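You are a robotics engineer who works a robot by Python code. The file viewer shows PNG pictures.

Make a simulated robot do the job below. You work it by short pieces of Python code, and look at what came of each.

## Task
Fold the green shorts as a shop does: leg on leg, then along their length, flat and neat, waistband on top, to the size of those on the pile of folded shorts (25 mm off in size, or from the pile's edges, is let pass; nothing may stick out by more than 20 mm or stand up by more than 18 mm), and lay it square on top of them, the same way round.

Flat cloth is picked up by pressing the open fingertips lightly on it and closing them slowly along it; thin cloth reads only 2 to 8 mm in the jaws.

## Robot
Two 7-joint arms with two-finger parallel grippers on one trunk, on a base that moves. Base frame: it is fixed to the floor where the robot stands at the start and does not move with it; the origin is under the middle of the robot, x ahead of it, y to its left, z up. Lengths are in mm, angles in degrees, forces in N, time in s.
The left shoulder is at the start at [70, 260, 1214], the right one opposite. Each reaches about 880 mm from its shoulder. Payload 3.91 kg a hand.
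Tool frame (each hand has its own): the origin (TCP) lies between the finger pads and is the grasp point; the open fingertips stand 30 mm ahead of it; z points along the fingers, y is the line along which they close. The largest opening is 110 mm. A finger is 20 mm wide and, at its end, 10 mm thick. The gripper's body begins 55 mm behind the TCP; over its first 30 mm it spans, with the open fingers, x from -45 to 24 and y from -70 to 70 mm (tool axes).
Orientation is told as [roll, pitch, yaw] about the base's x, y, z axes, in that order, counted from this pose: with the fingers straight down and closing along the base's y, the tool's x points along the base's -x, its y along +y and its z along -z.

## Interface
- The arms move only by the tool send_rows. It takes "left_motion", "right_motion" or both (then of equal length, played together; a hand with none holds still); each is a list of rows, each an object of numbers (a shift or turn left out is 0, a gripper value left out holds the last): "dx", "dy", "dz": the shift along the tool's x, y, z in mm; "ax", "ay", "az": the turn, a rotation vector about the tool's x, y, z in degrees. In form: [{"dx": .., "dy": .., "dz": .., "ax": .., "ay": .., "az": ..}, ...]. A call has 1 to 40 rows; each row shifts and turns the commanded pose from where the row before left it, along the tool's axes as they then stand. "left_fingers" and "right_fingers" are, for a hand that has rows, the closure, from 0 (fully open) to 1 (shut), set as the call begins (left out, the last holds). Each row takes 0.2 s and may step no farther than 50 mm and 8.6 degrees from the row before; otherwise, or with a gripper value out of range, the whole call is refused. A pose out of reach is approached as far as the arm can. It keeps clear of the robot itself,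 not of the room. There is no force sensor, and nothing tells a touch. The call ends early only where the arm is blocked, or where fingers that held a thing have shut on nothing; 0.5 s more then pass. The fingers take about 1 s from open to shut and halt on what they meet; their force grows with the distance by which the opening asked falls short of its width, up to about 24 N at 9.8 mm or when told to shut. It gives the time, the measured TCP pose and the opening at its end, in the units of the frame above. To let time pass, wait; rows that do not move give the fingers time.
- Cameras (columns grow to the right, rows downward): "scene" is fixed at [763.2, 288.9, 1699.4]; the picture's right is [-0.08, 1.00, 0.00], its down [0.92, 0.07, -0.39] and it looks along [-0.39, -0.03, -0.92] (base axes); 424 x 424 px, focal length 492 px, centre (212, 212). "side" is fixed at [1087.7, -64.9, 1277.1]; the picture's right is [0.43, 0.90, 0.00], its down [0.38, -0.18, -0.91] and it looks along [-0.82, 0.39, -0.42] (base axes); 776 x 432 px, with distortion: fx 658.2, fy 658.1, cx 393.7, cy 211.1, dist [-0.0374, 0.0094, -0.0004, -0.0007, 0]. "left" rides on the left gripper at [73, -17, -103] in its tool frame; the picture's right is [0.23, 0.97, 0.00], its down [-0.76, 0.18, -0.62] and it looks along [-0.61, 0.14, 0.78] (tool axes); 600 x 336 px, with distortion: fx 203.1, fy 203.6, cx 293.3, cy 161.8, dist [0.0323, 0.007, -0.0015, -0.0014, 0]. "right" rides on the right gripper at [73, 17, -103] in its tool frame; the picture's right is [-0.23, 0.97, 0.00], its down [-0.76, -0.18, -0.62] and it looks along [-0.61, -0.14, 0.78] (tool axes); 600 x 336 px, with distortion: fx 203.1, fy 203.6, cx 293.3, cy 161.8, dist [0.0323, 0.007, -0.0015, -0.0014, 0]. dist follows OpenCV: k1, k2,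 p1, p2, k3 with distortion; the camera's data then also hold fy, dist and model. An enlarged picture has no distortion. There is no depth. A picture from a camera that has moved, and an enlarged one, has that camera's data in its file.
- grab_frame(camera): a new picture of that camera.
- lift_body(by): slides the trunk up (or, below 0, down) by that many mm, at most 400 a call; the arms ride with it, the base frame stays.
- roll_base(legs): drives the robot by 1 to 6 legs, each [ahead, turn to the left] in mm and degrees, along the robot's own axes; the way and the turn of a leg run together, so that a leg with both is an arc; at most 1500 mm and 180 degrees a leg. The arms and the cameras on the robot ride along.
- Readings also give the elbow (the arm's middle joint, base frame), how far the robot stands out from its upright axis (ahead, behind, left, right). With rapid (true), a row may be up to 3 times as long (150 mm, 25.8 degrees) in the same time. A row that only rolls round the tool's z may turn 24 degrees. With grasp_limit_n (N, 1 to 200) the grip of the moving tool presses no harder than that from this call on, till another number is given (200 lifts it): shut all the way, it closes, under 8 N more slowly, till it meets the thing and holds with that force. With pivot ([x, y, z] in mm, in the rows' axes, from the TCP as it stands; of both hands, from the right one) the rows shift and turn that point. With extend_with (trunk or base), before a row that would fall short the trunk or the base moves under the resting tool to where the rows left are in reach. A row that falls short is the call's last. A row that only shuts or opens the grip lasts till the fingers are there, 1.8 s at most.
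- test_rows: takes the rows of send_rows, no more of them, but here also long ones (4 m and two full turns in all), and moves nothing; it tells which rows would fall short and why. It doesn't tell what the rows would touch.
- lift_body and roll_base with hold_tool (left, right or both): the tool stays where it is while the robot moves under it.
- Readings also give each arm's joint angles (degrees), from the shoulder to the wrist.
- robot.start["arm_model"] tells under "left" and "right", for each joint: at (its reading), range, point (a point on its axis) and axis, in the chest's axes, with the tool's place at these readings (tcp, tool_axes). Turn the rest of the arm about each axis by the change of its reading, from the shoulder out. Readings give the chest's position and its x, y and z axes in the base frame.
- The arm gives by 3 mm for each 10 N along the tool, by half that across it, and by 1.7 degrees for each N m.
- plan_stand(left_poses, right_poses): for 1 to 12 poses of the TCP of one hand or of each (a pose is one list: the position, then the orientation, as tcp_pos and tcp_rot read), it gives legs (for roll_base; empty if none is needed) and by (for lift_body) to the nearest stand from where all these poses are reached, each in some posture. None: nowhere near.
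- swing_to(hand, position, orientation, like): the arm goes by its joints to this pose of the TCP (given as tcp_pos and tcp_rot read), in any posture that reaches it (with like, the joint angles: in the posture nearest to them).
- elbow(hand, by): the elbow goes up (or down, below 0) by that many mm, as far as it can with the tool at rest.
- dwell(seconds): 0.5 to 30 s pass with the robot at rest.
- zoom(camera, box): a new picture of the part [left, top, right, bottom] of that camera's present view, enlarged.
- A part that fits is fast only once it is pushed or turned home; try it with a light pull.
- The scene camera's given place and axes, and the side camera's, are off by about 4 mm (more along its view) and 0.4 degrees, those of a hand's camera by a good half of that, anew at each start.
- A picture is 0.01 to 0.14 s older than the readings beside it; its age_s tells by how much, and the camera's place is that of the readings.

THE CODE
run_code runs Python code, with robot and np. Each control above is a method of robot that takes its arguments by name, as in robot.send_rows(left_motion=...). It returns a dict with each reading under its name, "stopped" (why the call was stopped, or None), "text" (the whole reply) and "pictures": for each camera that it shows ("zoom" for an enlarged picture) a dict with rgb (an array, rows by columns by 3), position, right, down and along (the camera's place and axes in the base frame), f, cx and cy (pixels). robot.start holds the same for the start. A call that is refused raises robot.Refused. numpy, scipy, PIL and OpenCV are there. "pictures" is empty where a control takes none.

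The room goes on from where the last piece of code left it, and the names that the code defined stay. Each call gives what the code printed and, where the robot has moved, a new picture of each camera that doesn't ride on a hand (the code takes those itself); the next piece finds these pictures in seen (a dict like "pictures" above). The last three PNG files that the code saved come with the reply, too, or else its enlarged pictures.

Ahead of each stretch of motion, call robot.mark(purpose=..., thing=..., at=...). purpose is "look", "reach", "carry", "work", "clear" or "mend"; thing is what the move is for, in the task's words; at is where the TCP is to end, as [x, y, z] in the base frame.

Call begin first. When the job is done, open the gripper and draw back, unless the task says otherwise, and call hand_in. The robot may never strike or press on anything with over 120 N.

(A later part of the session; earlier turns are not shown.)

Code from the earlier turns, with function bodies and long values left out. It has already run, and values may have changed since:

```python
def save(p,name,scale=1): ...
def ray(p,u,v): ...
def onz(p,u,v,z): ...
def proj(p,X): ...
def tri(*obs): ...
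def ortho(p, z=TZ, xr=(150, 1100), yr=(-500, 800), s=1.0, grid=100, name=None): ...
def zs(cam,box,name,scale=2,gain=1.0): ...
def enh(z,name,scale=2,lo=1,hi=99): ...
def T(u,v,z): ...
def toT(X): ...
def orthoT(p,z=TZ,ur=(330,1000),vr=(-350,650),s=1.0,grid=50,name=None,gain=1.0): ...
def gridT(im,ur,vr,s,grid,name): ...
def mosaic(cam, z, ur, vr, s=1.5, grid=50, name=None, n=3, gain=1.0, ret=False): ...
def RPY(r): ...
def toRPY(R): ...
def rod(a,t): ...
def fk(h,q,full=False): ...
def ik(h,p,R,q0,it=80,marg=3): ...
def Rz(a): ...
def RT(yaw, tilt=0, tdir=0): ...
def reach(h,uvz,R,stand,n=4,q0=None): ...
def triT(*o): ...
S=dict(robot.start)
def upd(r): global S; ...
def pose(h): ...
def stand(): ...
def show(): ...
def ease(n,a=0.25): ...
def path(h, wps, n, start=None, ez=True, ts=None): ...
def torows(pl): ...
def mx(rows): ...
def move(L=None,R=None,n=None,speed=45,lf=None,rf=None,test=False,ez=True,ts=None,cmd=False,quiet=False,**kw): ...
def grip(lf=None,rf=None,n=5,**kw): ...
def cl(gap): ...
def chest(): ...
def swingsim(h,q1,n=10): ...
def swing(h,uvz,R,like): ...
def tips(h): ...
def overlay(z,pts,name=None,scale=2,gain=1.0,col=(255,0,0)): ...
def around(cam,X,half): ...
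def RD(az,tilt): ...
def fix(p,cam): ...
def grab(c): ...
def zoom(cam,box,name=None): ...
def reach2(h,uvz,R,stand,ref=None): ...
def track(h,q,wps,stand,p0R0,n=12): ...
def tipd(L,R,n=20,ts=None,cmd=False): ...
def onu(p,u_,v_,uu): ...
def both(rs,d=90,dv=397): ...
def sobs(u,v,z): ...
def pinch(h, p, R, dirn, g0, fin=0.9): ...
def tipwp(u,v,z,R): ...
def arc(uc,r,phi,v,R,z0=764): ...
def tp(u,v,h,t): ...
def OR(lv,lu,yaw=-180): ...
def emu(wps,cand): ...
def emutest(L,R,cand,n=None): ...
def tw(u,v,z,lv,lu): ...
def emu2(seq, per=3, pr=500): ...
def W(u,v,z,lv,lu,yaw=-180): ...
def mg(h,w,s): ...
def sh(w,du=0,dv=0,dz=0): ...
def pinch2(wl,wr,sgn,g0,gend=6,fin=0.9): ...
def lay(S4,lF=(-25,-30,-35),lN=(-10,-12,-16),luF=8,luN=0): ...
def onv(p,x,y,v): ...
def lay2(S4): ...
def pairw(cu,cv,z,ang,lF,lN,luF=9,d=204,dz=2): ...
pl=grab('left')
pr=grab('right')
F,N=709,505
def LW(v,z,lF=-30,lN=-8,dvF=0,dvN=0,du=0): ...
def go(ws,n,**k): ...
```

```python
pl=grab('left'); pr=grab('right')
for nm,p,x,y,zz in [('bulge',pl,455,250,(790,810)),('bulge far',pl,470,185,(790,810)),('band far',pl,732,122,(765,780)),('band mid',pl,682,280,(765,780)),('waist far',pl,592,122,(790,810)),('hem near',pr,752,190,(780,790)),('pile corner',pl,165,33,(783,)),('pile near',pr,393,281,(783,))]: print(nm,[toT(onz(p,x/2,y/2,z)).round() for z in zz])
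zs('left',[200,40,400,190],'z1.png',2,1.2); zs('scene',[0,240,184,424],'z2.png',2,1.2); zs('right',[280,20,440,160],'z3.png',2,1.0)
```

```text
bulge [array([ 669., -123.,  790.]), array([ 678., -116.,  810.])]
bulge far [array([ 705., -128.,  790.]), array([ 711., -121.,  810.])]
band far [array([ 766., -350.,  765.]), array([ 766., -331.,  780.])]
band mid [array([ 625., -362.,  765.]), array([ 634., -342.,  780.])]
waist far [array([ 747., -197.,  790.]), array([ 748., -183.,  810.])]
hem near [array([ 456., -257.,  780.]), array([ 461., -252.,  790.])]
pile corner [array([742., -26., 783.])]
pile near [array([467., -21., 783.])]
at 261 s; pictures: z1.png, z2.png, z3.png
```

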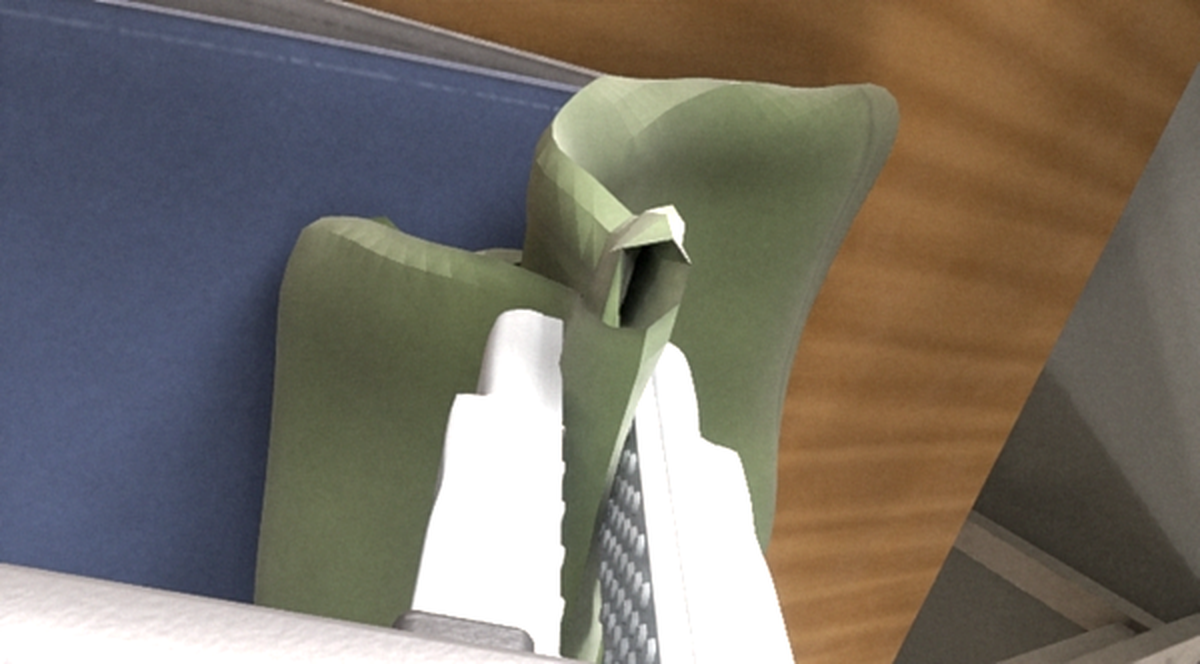

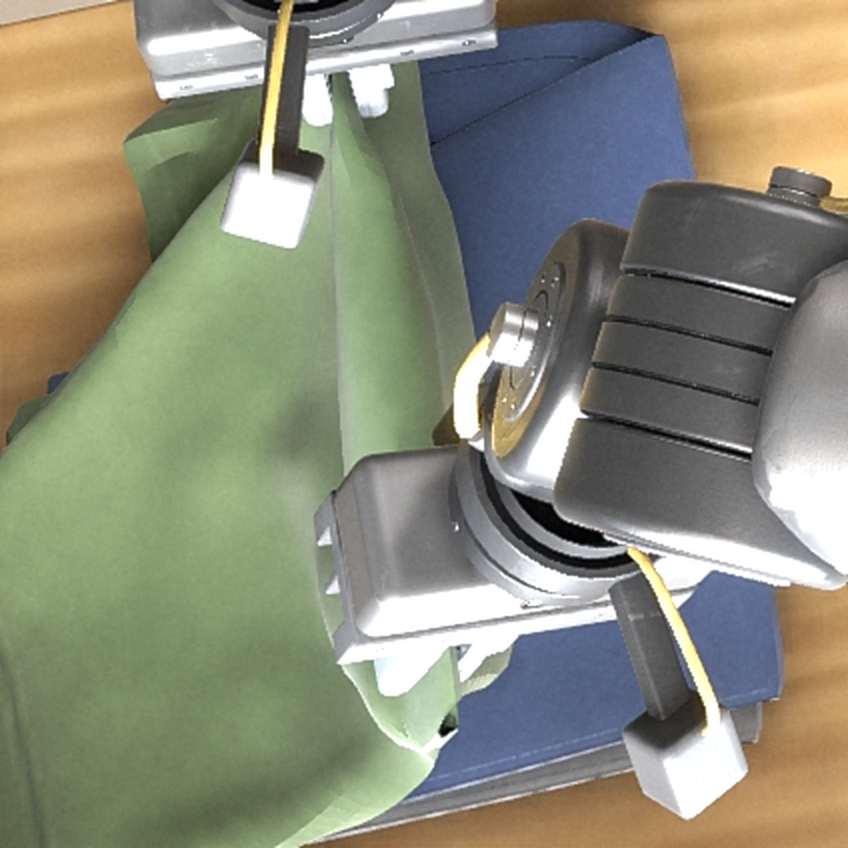

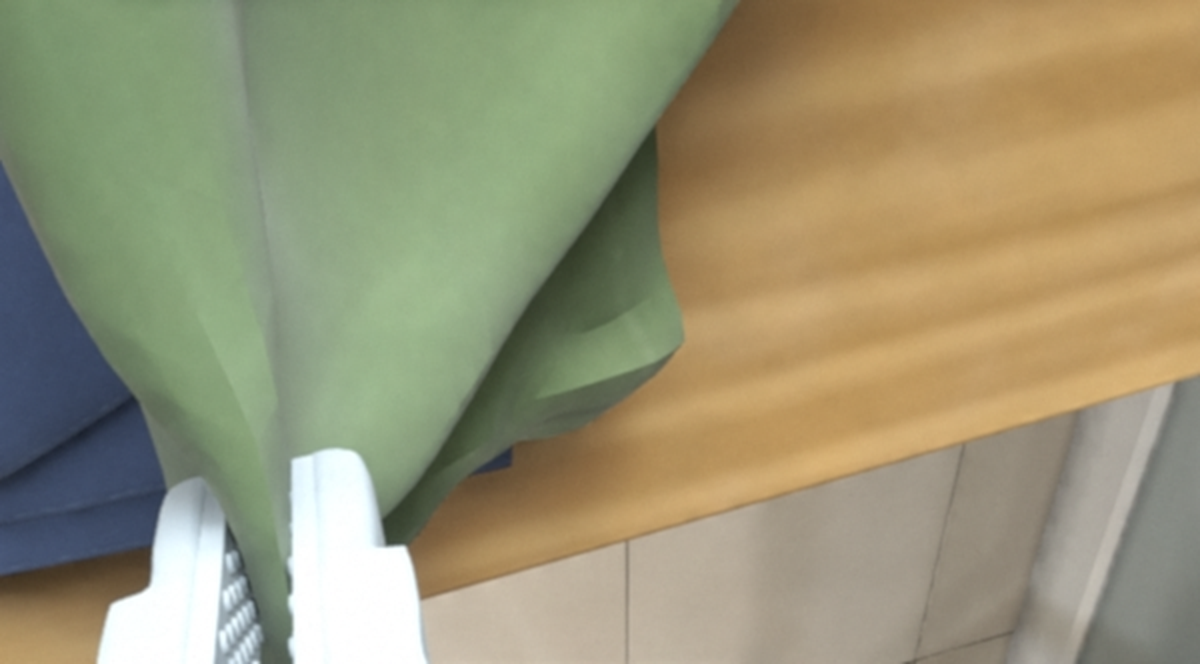

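```python
zl=zoom('left',[215,65,305,115]); save(zl,'z1.png',2)
zc=zoom('scene',[70,350,140,420]); save(zc,'z2.png',2)
sc=grab('scene')
print(triT((pl,234,94),(sc,109,384)))
for z in (786,795): print(toT(onz(pl,252,89,z)).round(), toT(onz(pl,278,96,z)).round())
print(tips('left').mean(0), toT(tips('left').mean(0)))
```

```text
(array([ 709.6, -121.7,  807.2]), [1.4, 1.4])
[ 710. -149.  786.] [ 705. -184.  786.]
[ 712. -145.  795.] [ 707. -178.  795.]
[716.9  86.9 892.6] [ 709.6 -134.3  892.6]
at 261 s; pictures: z1.png, z2.png
```

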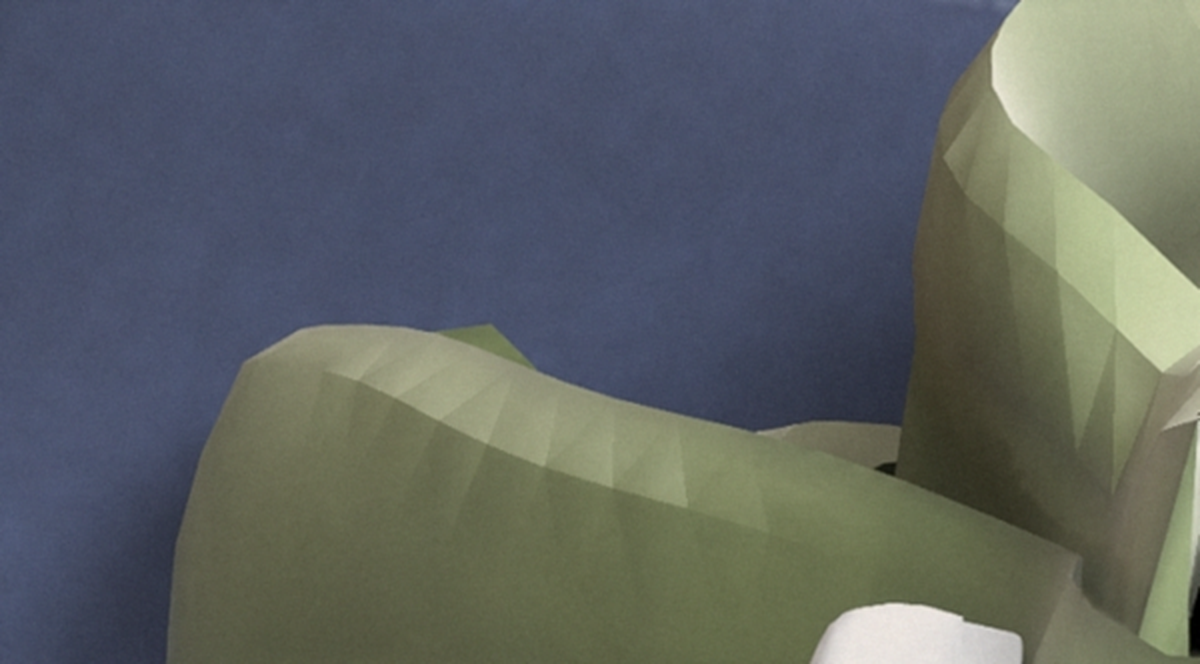

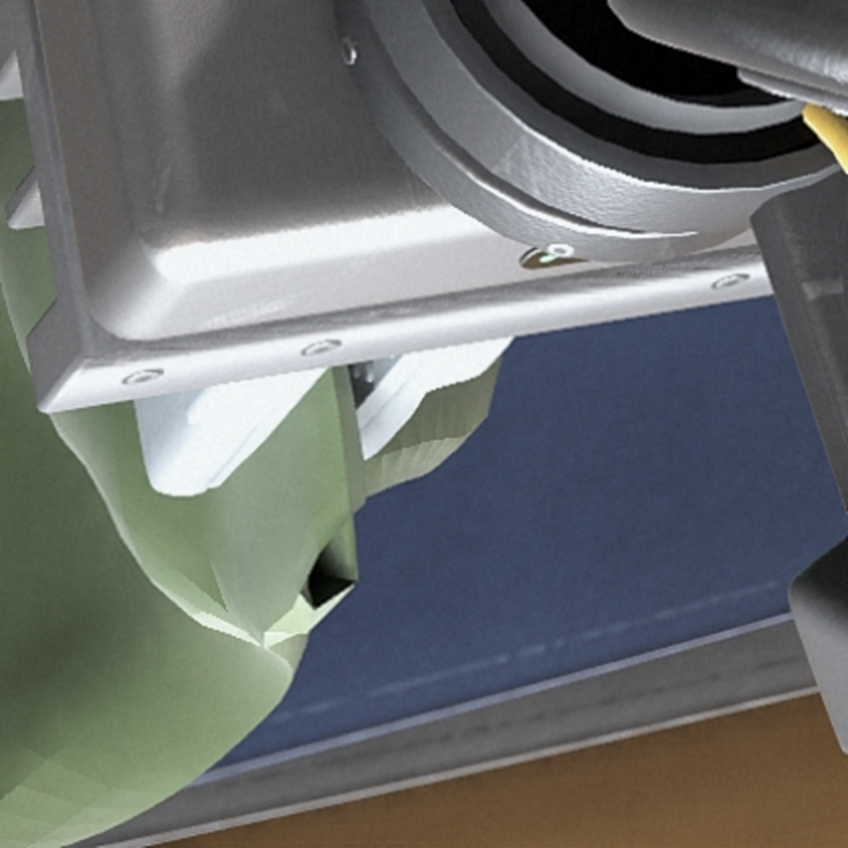

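```python
robot.mark(purpose='mend',thing='hems of the folded green shorts',at=list(T(F,-135,890)))
go([LW(-185,938,-31,-9),LW(-262,966,-30,-8)],7,cmd=True)
zl=zoom('left',[170,30,370,170]); save(zl,'z1.png',2)
go([LW(-247,942,-30,-8),LW(-214,911,-31,-9),LW(-150,864,-32,-10)],8,cmd=True)
save(grab('left'),'l.png',2); save(grab('right'),'r.png',2)
```

```text
7 [25.8  0.4] every row is in reach
rows 7
t 262.9 stopped None stand [ 206.6  145.4  -34.9 1231.9]
left T [ 704.6 -246.4  993.6] z [ 16. -49. -85.] x [99.  8. 14.] gap 8.5 q [96.4, 4.9, -103.0, 81.3, -54.5, -11.8, 23.1] elb [ 724.  106. 1267.]
right T [ 505.1 -258.2  995.6] z [ -1. -14. -99.] x [100.   0.  -1.] gap 7.6 q [115.4, 14.7, -122.6, 115.6, -64.3, 8.1, -29.0] elb [ 356. -361. 1377.]
8 [23.   0.5] every row is in reach
rows 8
t 265.6 stopped None stand [ 206.6  145.4  -34.9 1229.8]
left T [ 704.4 -133.2  892.4] z [ 16. -52. -84.] x [99.  8. 13.] gap 8.5 q [86.8, 21.0, -108.9, 102.1, -43.9, -27.7, 19.5] elb [ 772.  202. 1199.]
right T [ 503.8 -144.9  893.1] z [ -0. -17. -99.] x [100.   0.  -1.] gap 7.6 q [102.3, -3.5, -123.3, 114.6, -63.9, -3.5, -11.0] elb [ 448. -279. 1294.]
at 266 s; pictures: scene, side, z1.png, l.png, r.png
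```

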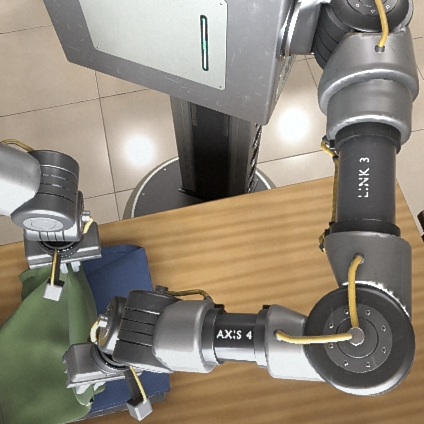

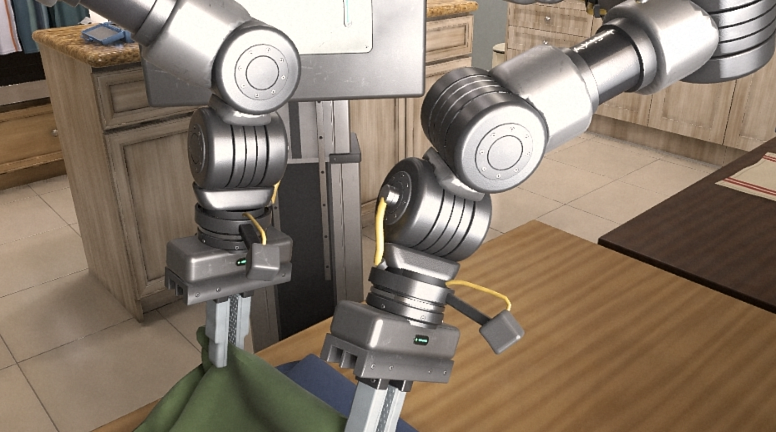

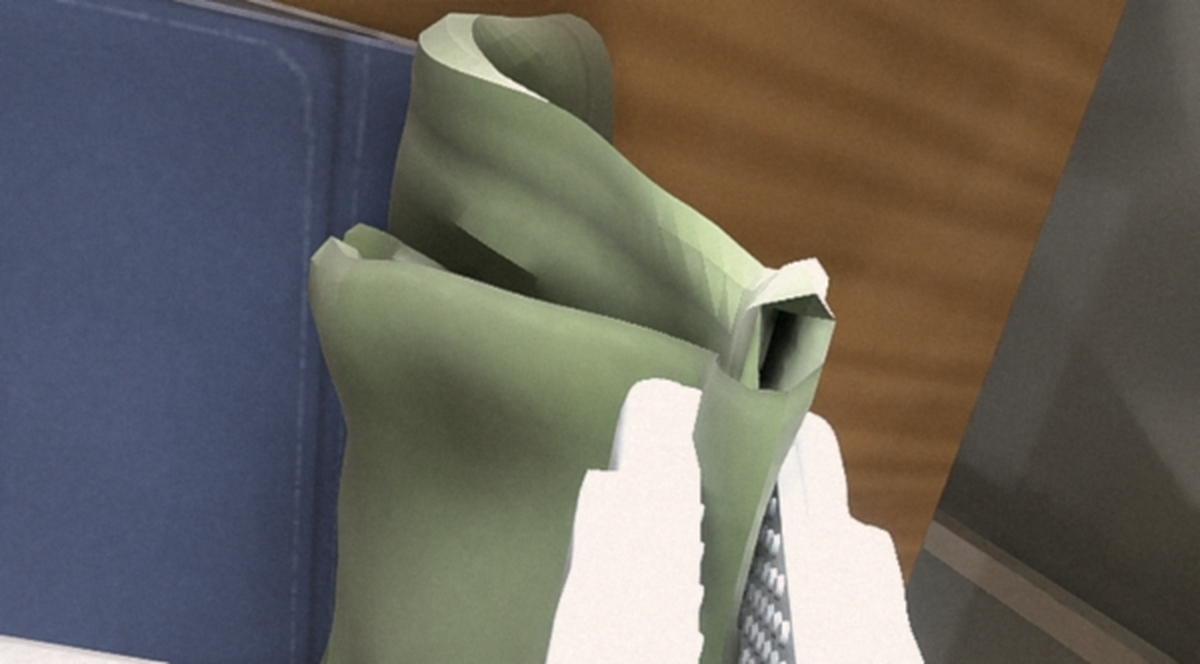

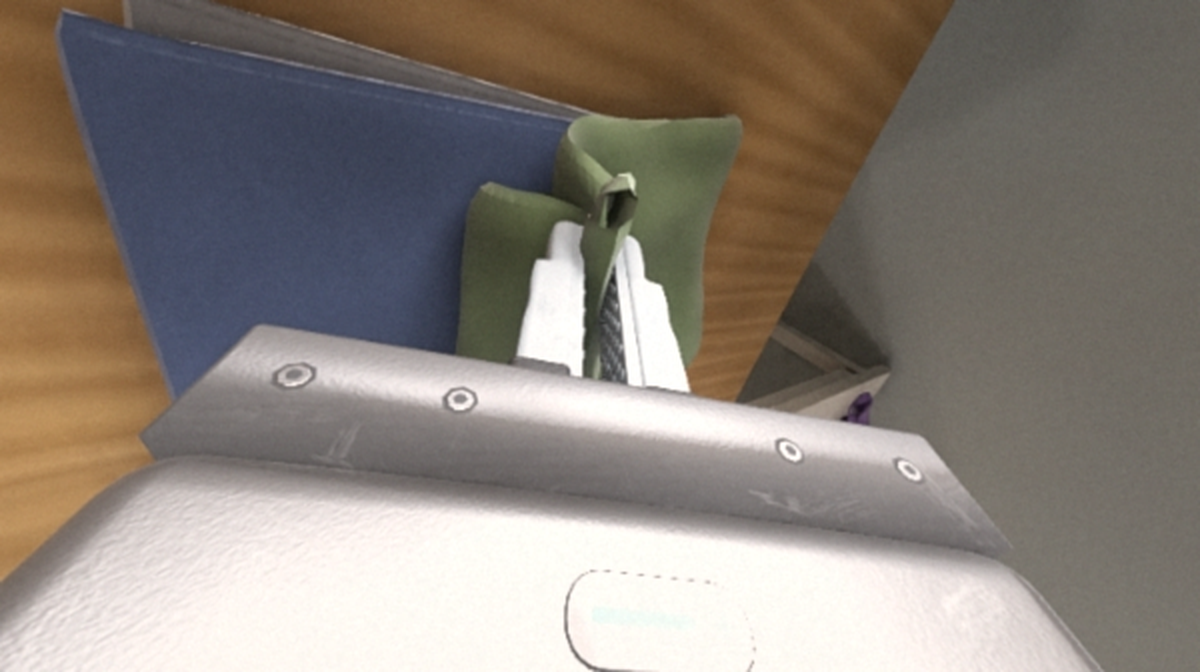

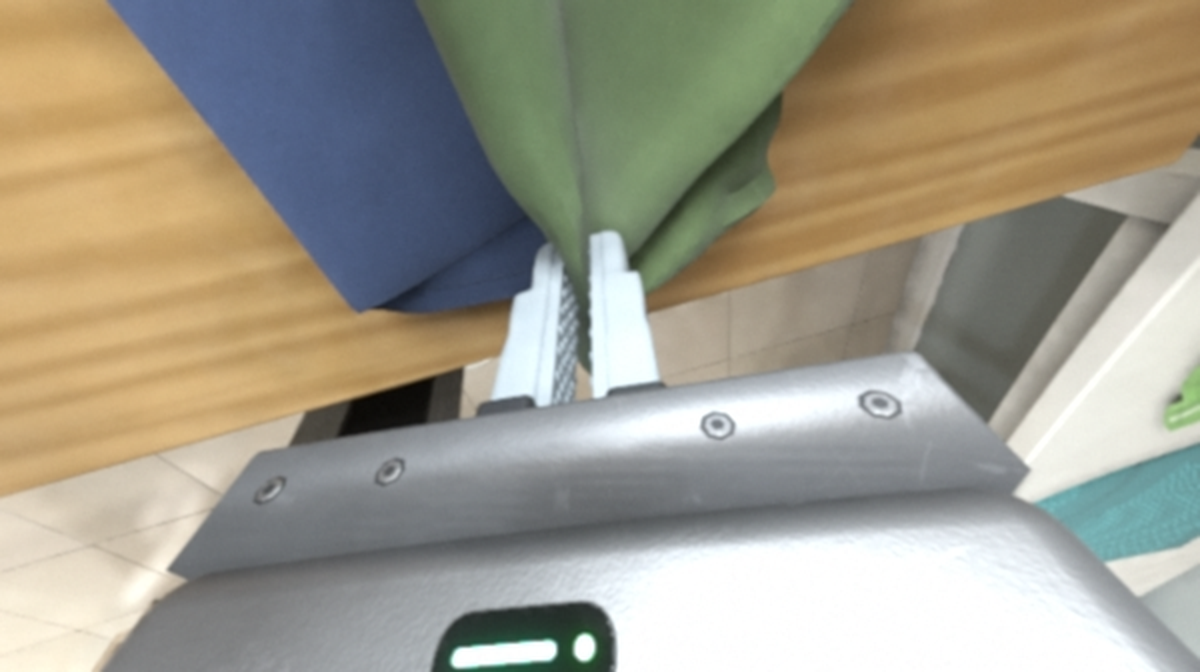

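```python
robot.mark(purpose='carry',thing='folded green shorts onto the pile',at=list(T(F,-32,830)))
go([LW(-108,838,-34,-10,0,4),LW(-68,815,-36,-11,0,12)],7,cmd=True)
save(grab('left'),'l.png',2); save(grab('right'),'r.png',2); mosaic('scene',795,(400,800),(-350,80),s=2.2,name='m1.png',grid=50)
```

```text
7 [17.9  0.7] every row is in reach
rows 7
t 267.5 stopped None stand [ 206.6  145.4  -34.9 1234.1]
left T [704.9 -50.6 842. ] z [ 15. -58. -80.] x [99.  9. 13.] gap 8.5 q [78.3, 34.6, -113.5, 111.3, -27.0, -35.7, 3.6] elb [ 783.  295. 1156.]
right T [503.1 -51.2 844.1] z [  0. -20. -98.] x [100.   0.   0.] gap 7.7 q [92.1, -17.5, -121.6, 106.3, -69.7, -7.3, -2.2] elb [ 484. -195. 1231.]
OFF right [-1.9 -0.9 -0.3]
at 268 s; pictures: scene, side, l.png, r.png, m1.png
```

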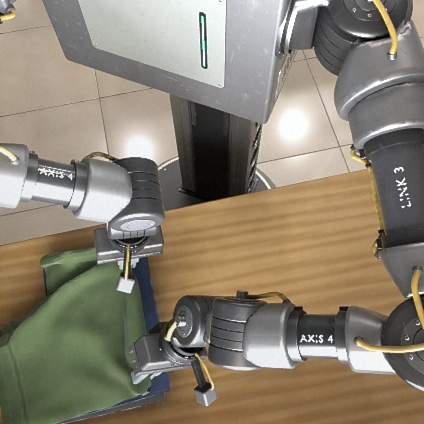

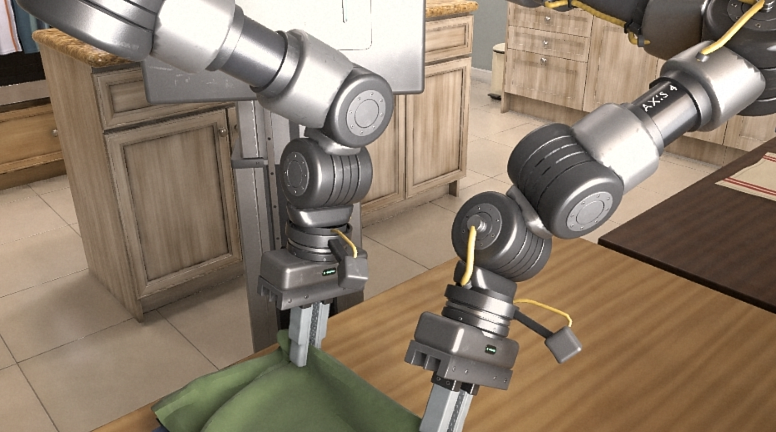

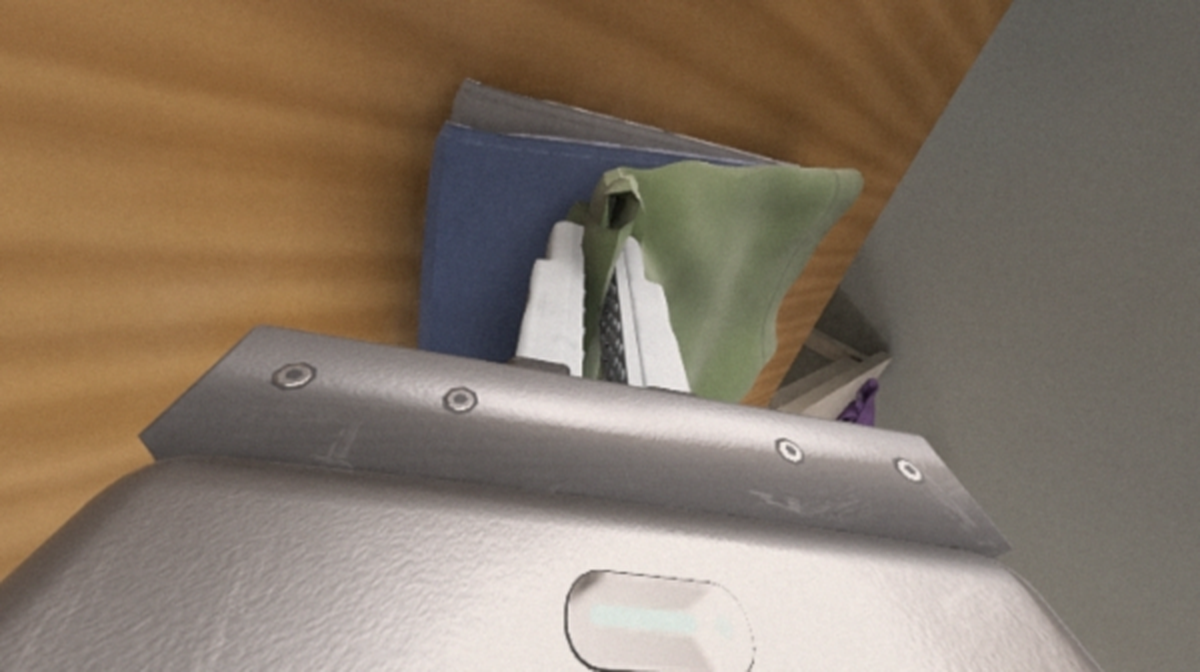

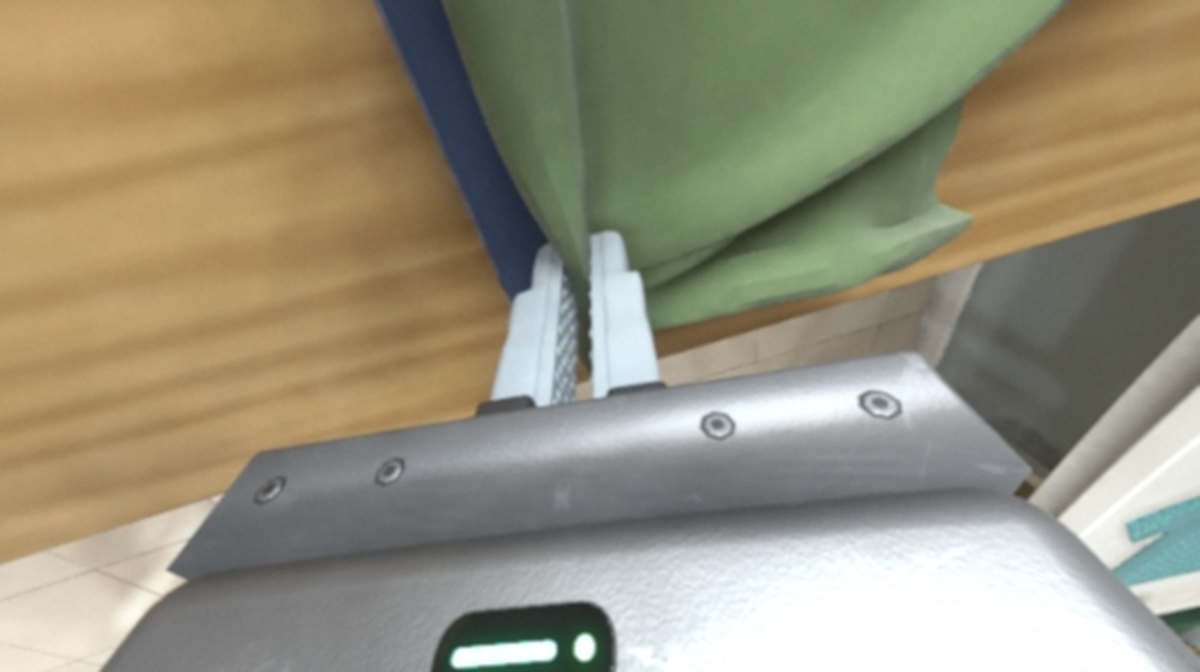

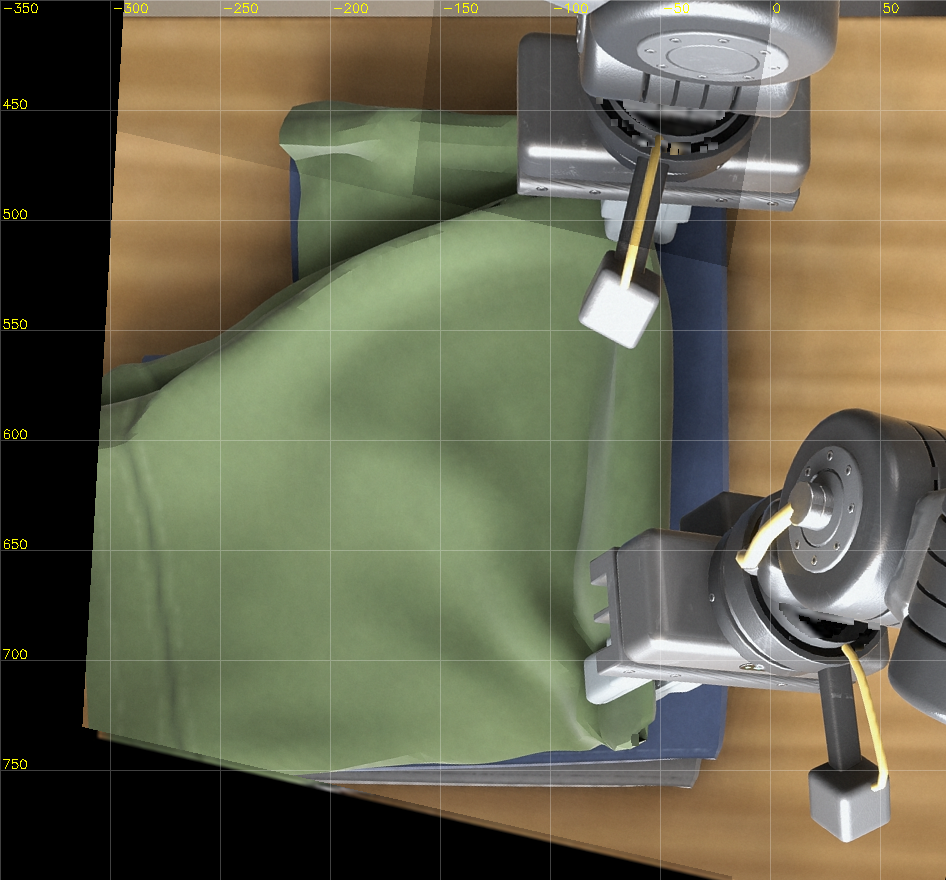

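```python
pl=grab('left'); sc=grab('scene')
for nm,x,y in [('band far',862,178),('b1',825,235),('b2',785,300),('b3',775,345),('b4',755,385)]: print(nm,[toT(onz(pl,x/2,y/2,z)).round() for z in (775,790,805)])
zs('left',[330,60,460,210],'z1.png',2,1.2); zs('scene',[0,290,70,360],'z2.png',2,1.2); zs('side',[140,320,330,432],'z3.png',1,1.4)
```

```text
band far [array([ 747., -410.,  775.]), array([ 749., -366.,  790.]), array([ 750., -321.,  805.])]
b1 [array([ 695., -397.,  775.]), array([ 701., -354.,  790.]), array([ 708., -310.,  805.])]
b2 [array([ 627., -384.,  775.]), array([ 641., -342.,  790.]), array([ 654., -300.,  805.])]
b3 [array([ 564., -422.,  775.]), array([ 584., -376.,  790.]), array([ 604., -330.,  805.])]
b4 [array([ 503., -427.,  775.]), array([ 530., -380.,  790.]), array([ 556., -334.,  805.])]
at 268 s; pictures: z1.png, z2.png, z3.png
```

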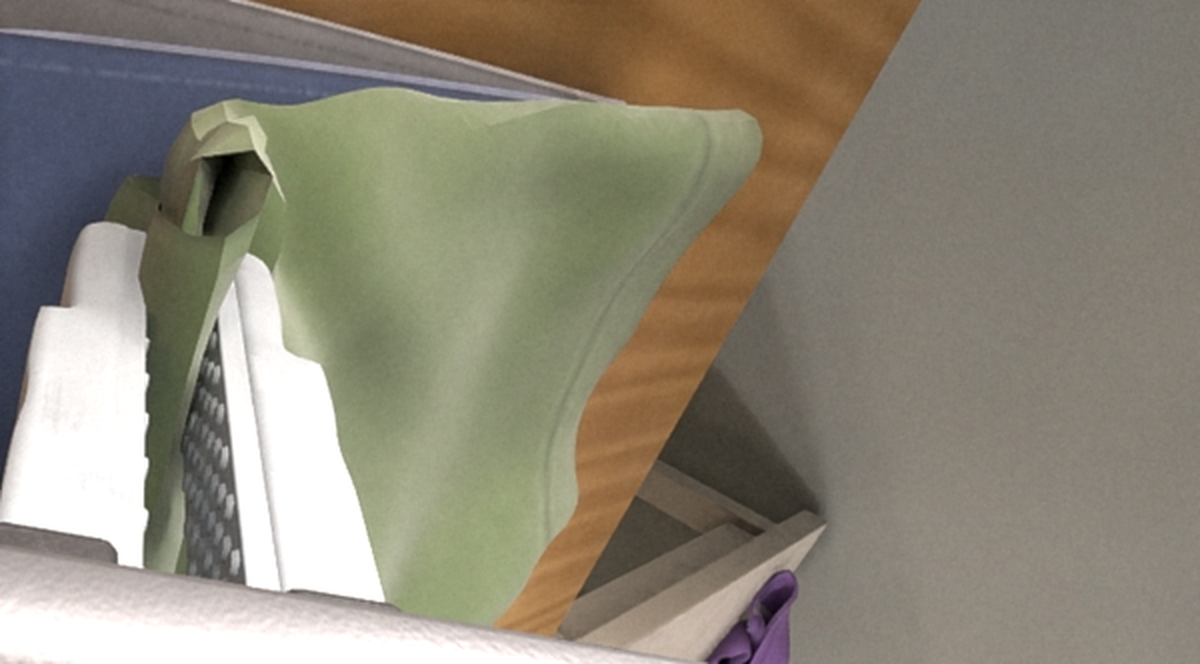

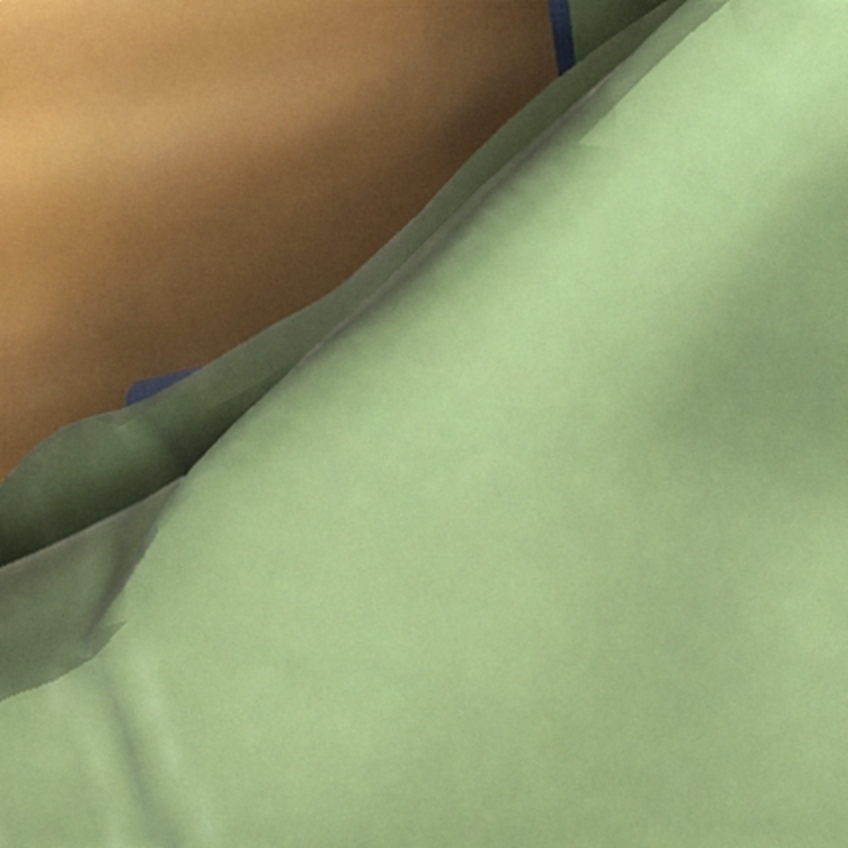

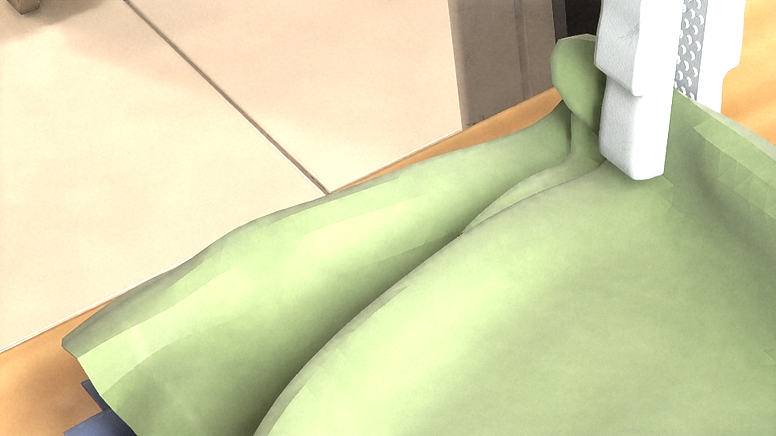

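```python
wl=W(F+4,-54,806,-42,9); wr=W(N+5,-28,801,-10,0)
go([(wl,wr)],5,cmd=True)
save(grab('left'),'l.png',2); zs('side',[140,280,480,432],'z3.png',1,1.4); mosaic('scene',795,(400,800),(-350,80),s=2.2,name='m1.png',grid=50)
```

```text
5 [7.3 1.4] every row is in reach
rows 5
t 269.2 stopped None stand [ 206.6  145.4  -34.9 1234.1]
left T [708.7 -33.9 830.1] z [ 15. -66. -73.] x [99. 11. 11.] gap 8.6 q [72.4, 40.5, -113.7, 111.9, -12.4, -35.3, -9.5] elb [ 777.  339. 1130.]
right T [507.6 -25.4 832.5] z [ -0. -19. -98.] x [100.   1.  -0.] gap 9.2 q [90.0, -21.0, -121.8, 102.2, -69.7, -6.8, -2.6] elb [ 489. -172. 1218.]
OFF left [0.4 0.2 2.1]
OFF right [-2.4 -2.6  2. ]
at 269 s; pictures: scene, side, l.png, z3.png, m1.png
```

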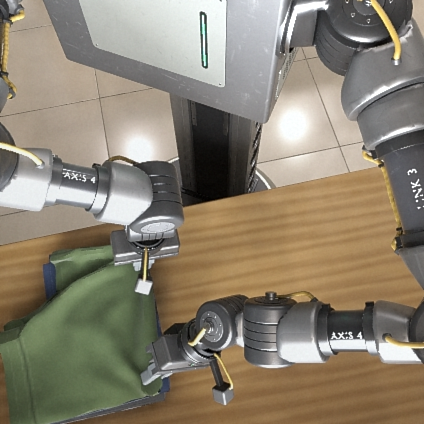

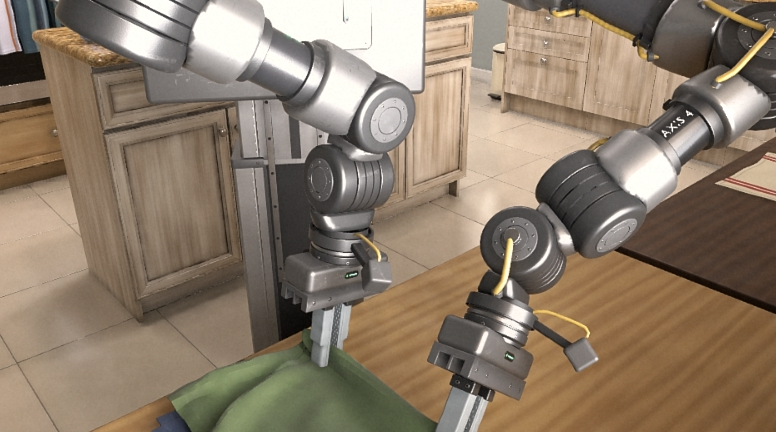

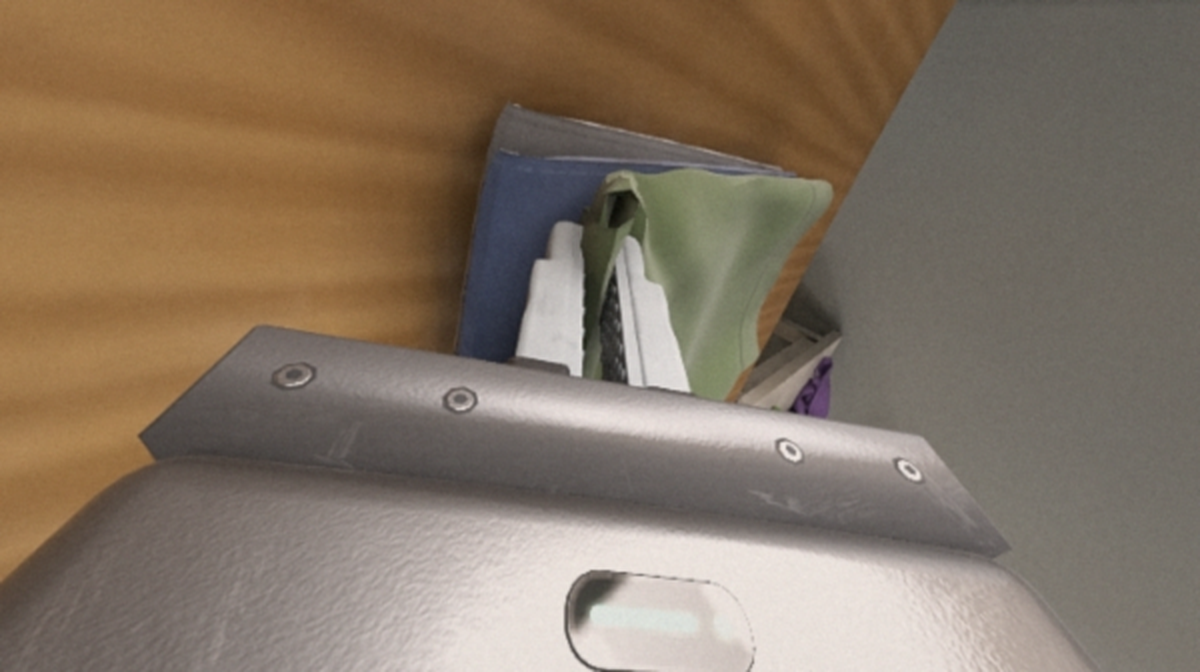

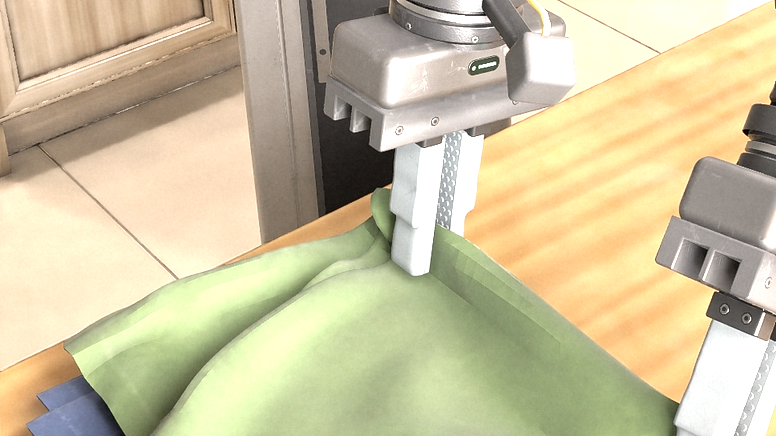

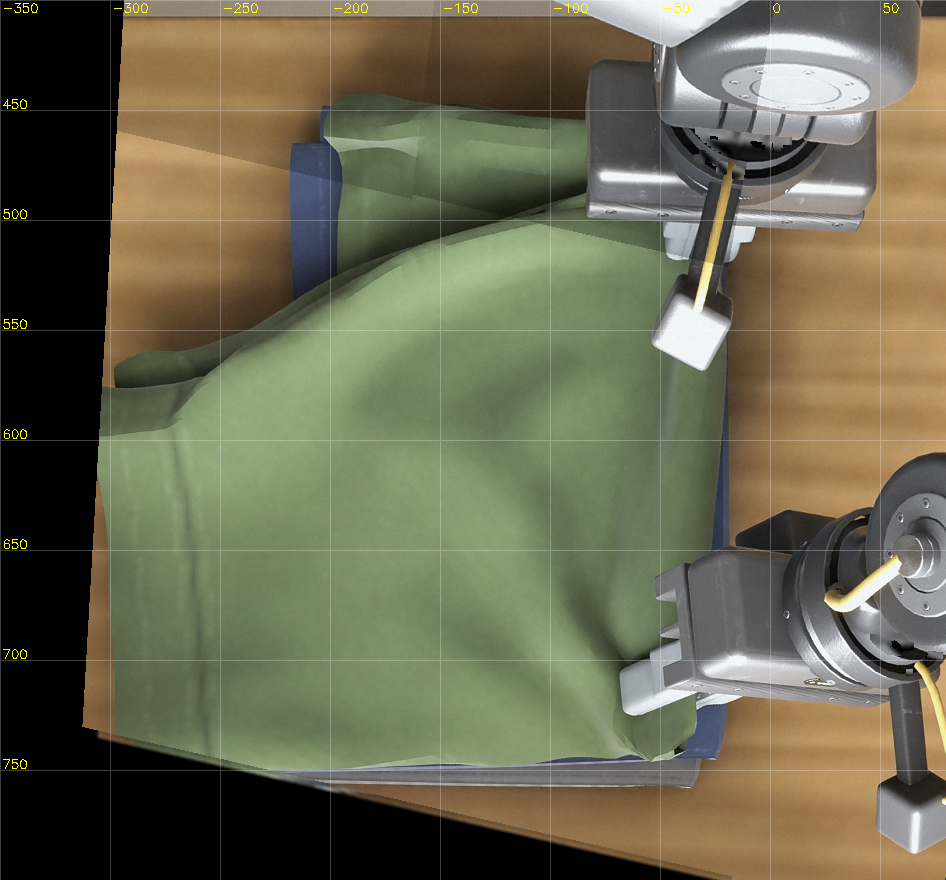

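```python
L2=[W(F+4,-14,815,-42,9),W(F+4,25,860,-36,9)]; R2=[W(N+5,2,808,-2,0),W(N+5,8,855,2,0)]
r=move(L2,R2,test=True,n=8,cmd=True)
if 'every row' in r['text']:
    move([W(F+4,-49,810,-42,9)],[W(N+5,-28,803,-9,0)],n=2,cmd=True,quiet=True)
    robot.mark(purpose='clear',thing='folded green shorts',at=list(T(*L2[-1][0])))
    grip(cl(22),cl(22),n=2)
    move(L2,R2,n=8,cmd=True)
    save(grab('left'),'l.png',2); zs('side',[140,280,480,432],'z3.png',1,1.4); mosaic('scene',795,(400,800),(-350,80),s=2.2,name='m1.png',grid=50)
```

```text
8 [16.6  2.4] every row is in reach
rows 8
t 273.2 stopped None stand [ 206.6  145.4  -34.9 1234.2]
left T [709.5  43.5 885.2] z [ 16. -58. -80.] x [99.  9. 13.] gap 21.6 q [84.0, 50.1, -116.5, 126.1, -27.4, -36.0, 0.8] elb [ 782.  395. 1193.]
right T [507.9   7.  884.6] z [  -1.    3. -100.] x [100.   1.  -1.] gap 21.8 q [91.0, -13.1, -109.5, 108.9, -69.0, -4.9, -4.4] elb [ 477. -220. 1230.]
OFF left [1.2 1.1 1.2]
OFF right [-2.1  0.1 -0.4]
at 273 s; pictures: scene, side, l.png, z3.png, m1.png
```

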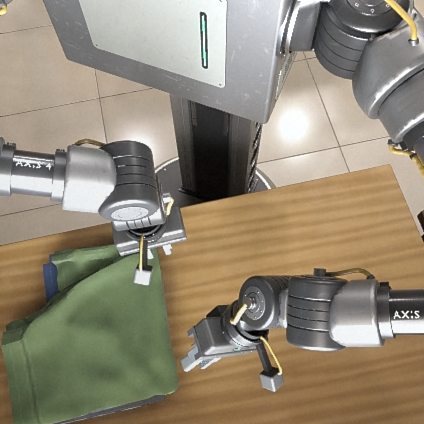

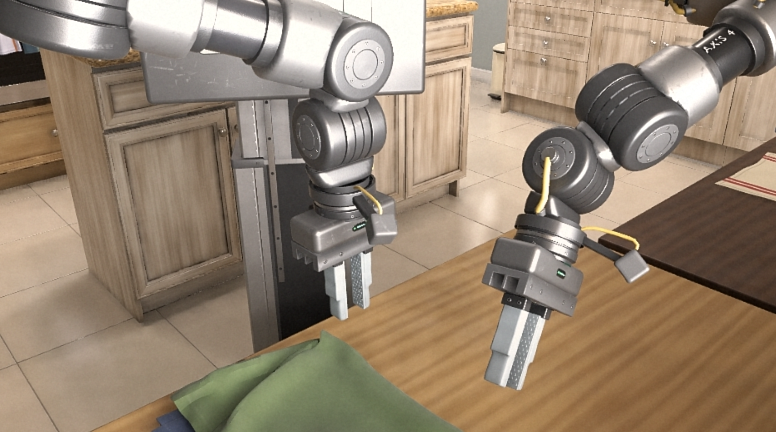

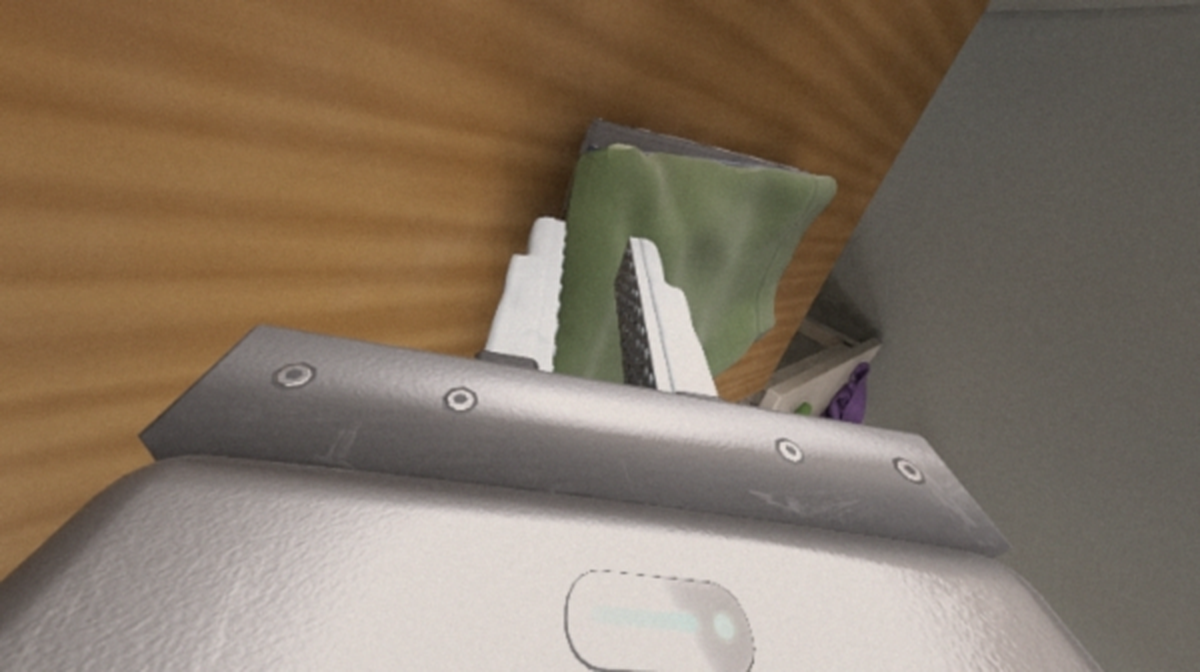

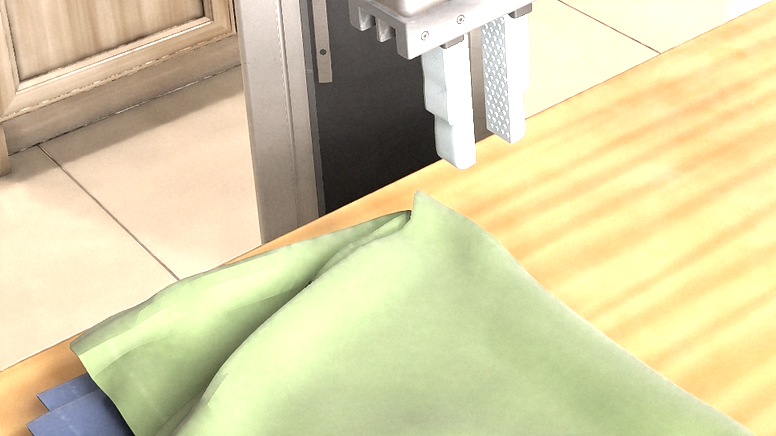

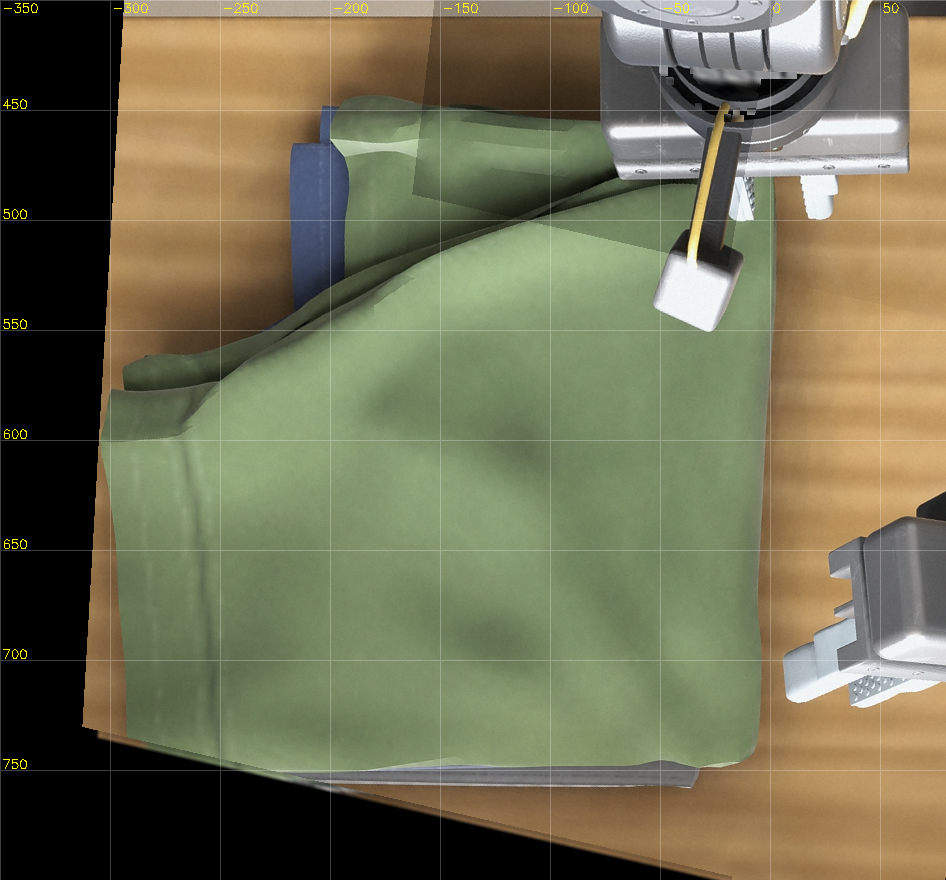

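```python
zs('left',[250,50,430,200],'z1.png',2,1.3); save(grab('right'),'r.png',2); zs('scene',[0,230,194,424],'z2.png',2,1.1)
```

```text
at 273 s; pictures: z1.png, r.png, z2.png
```

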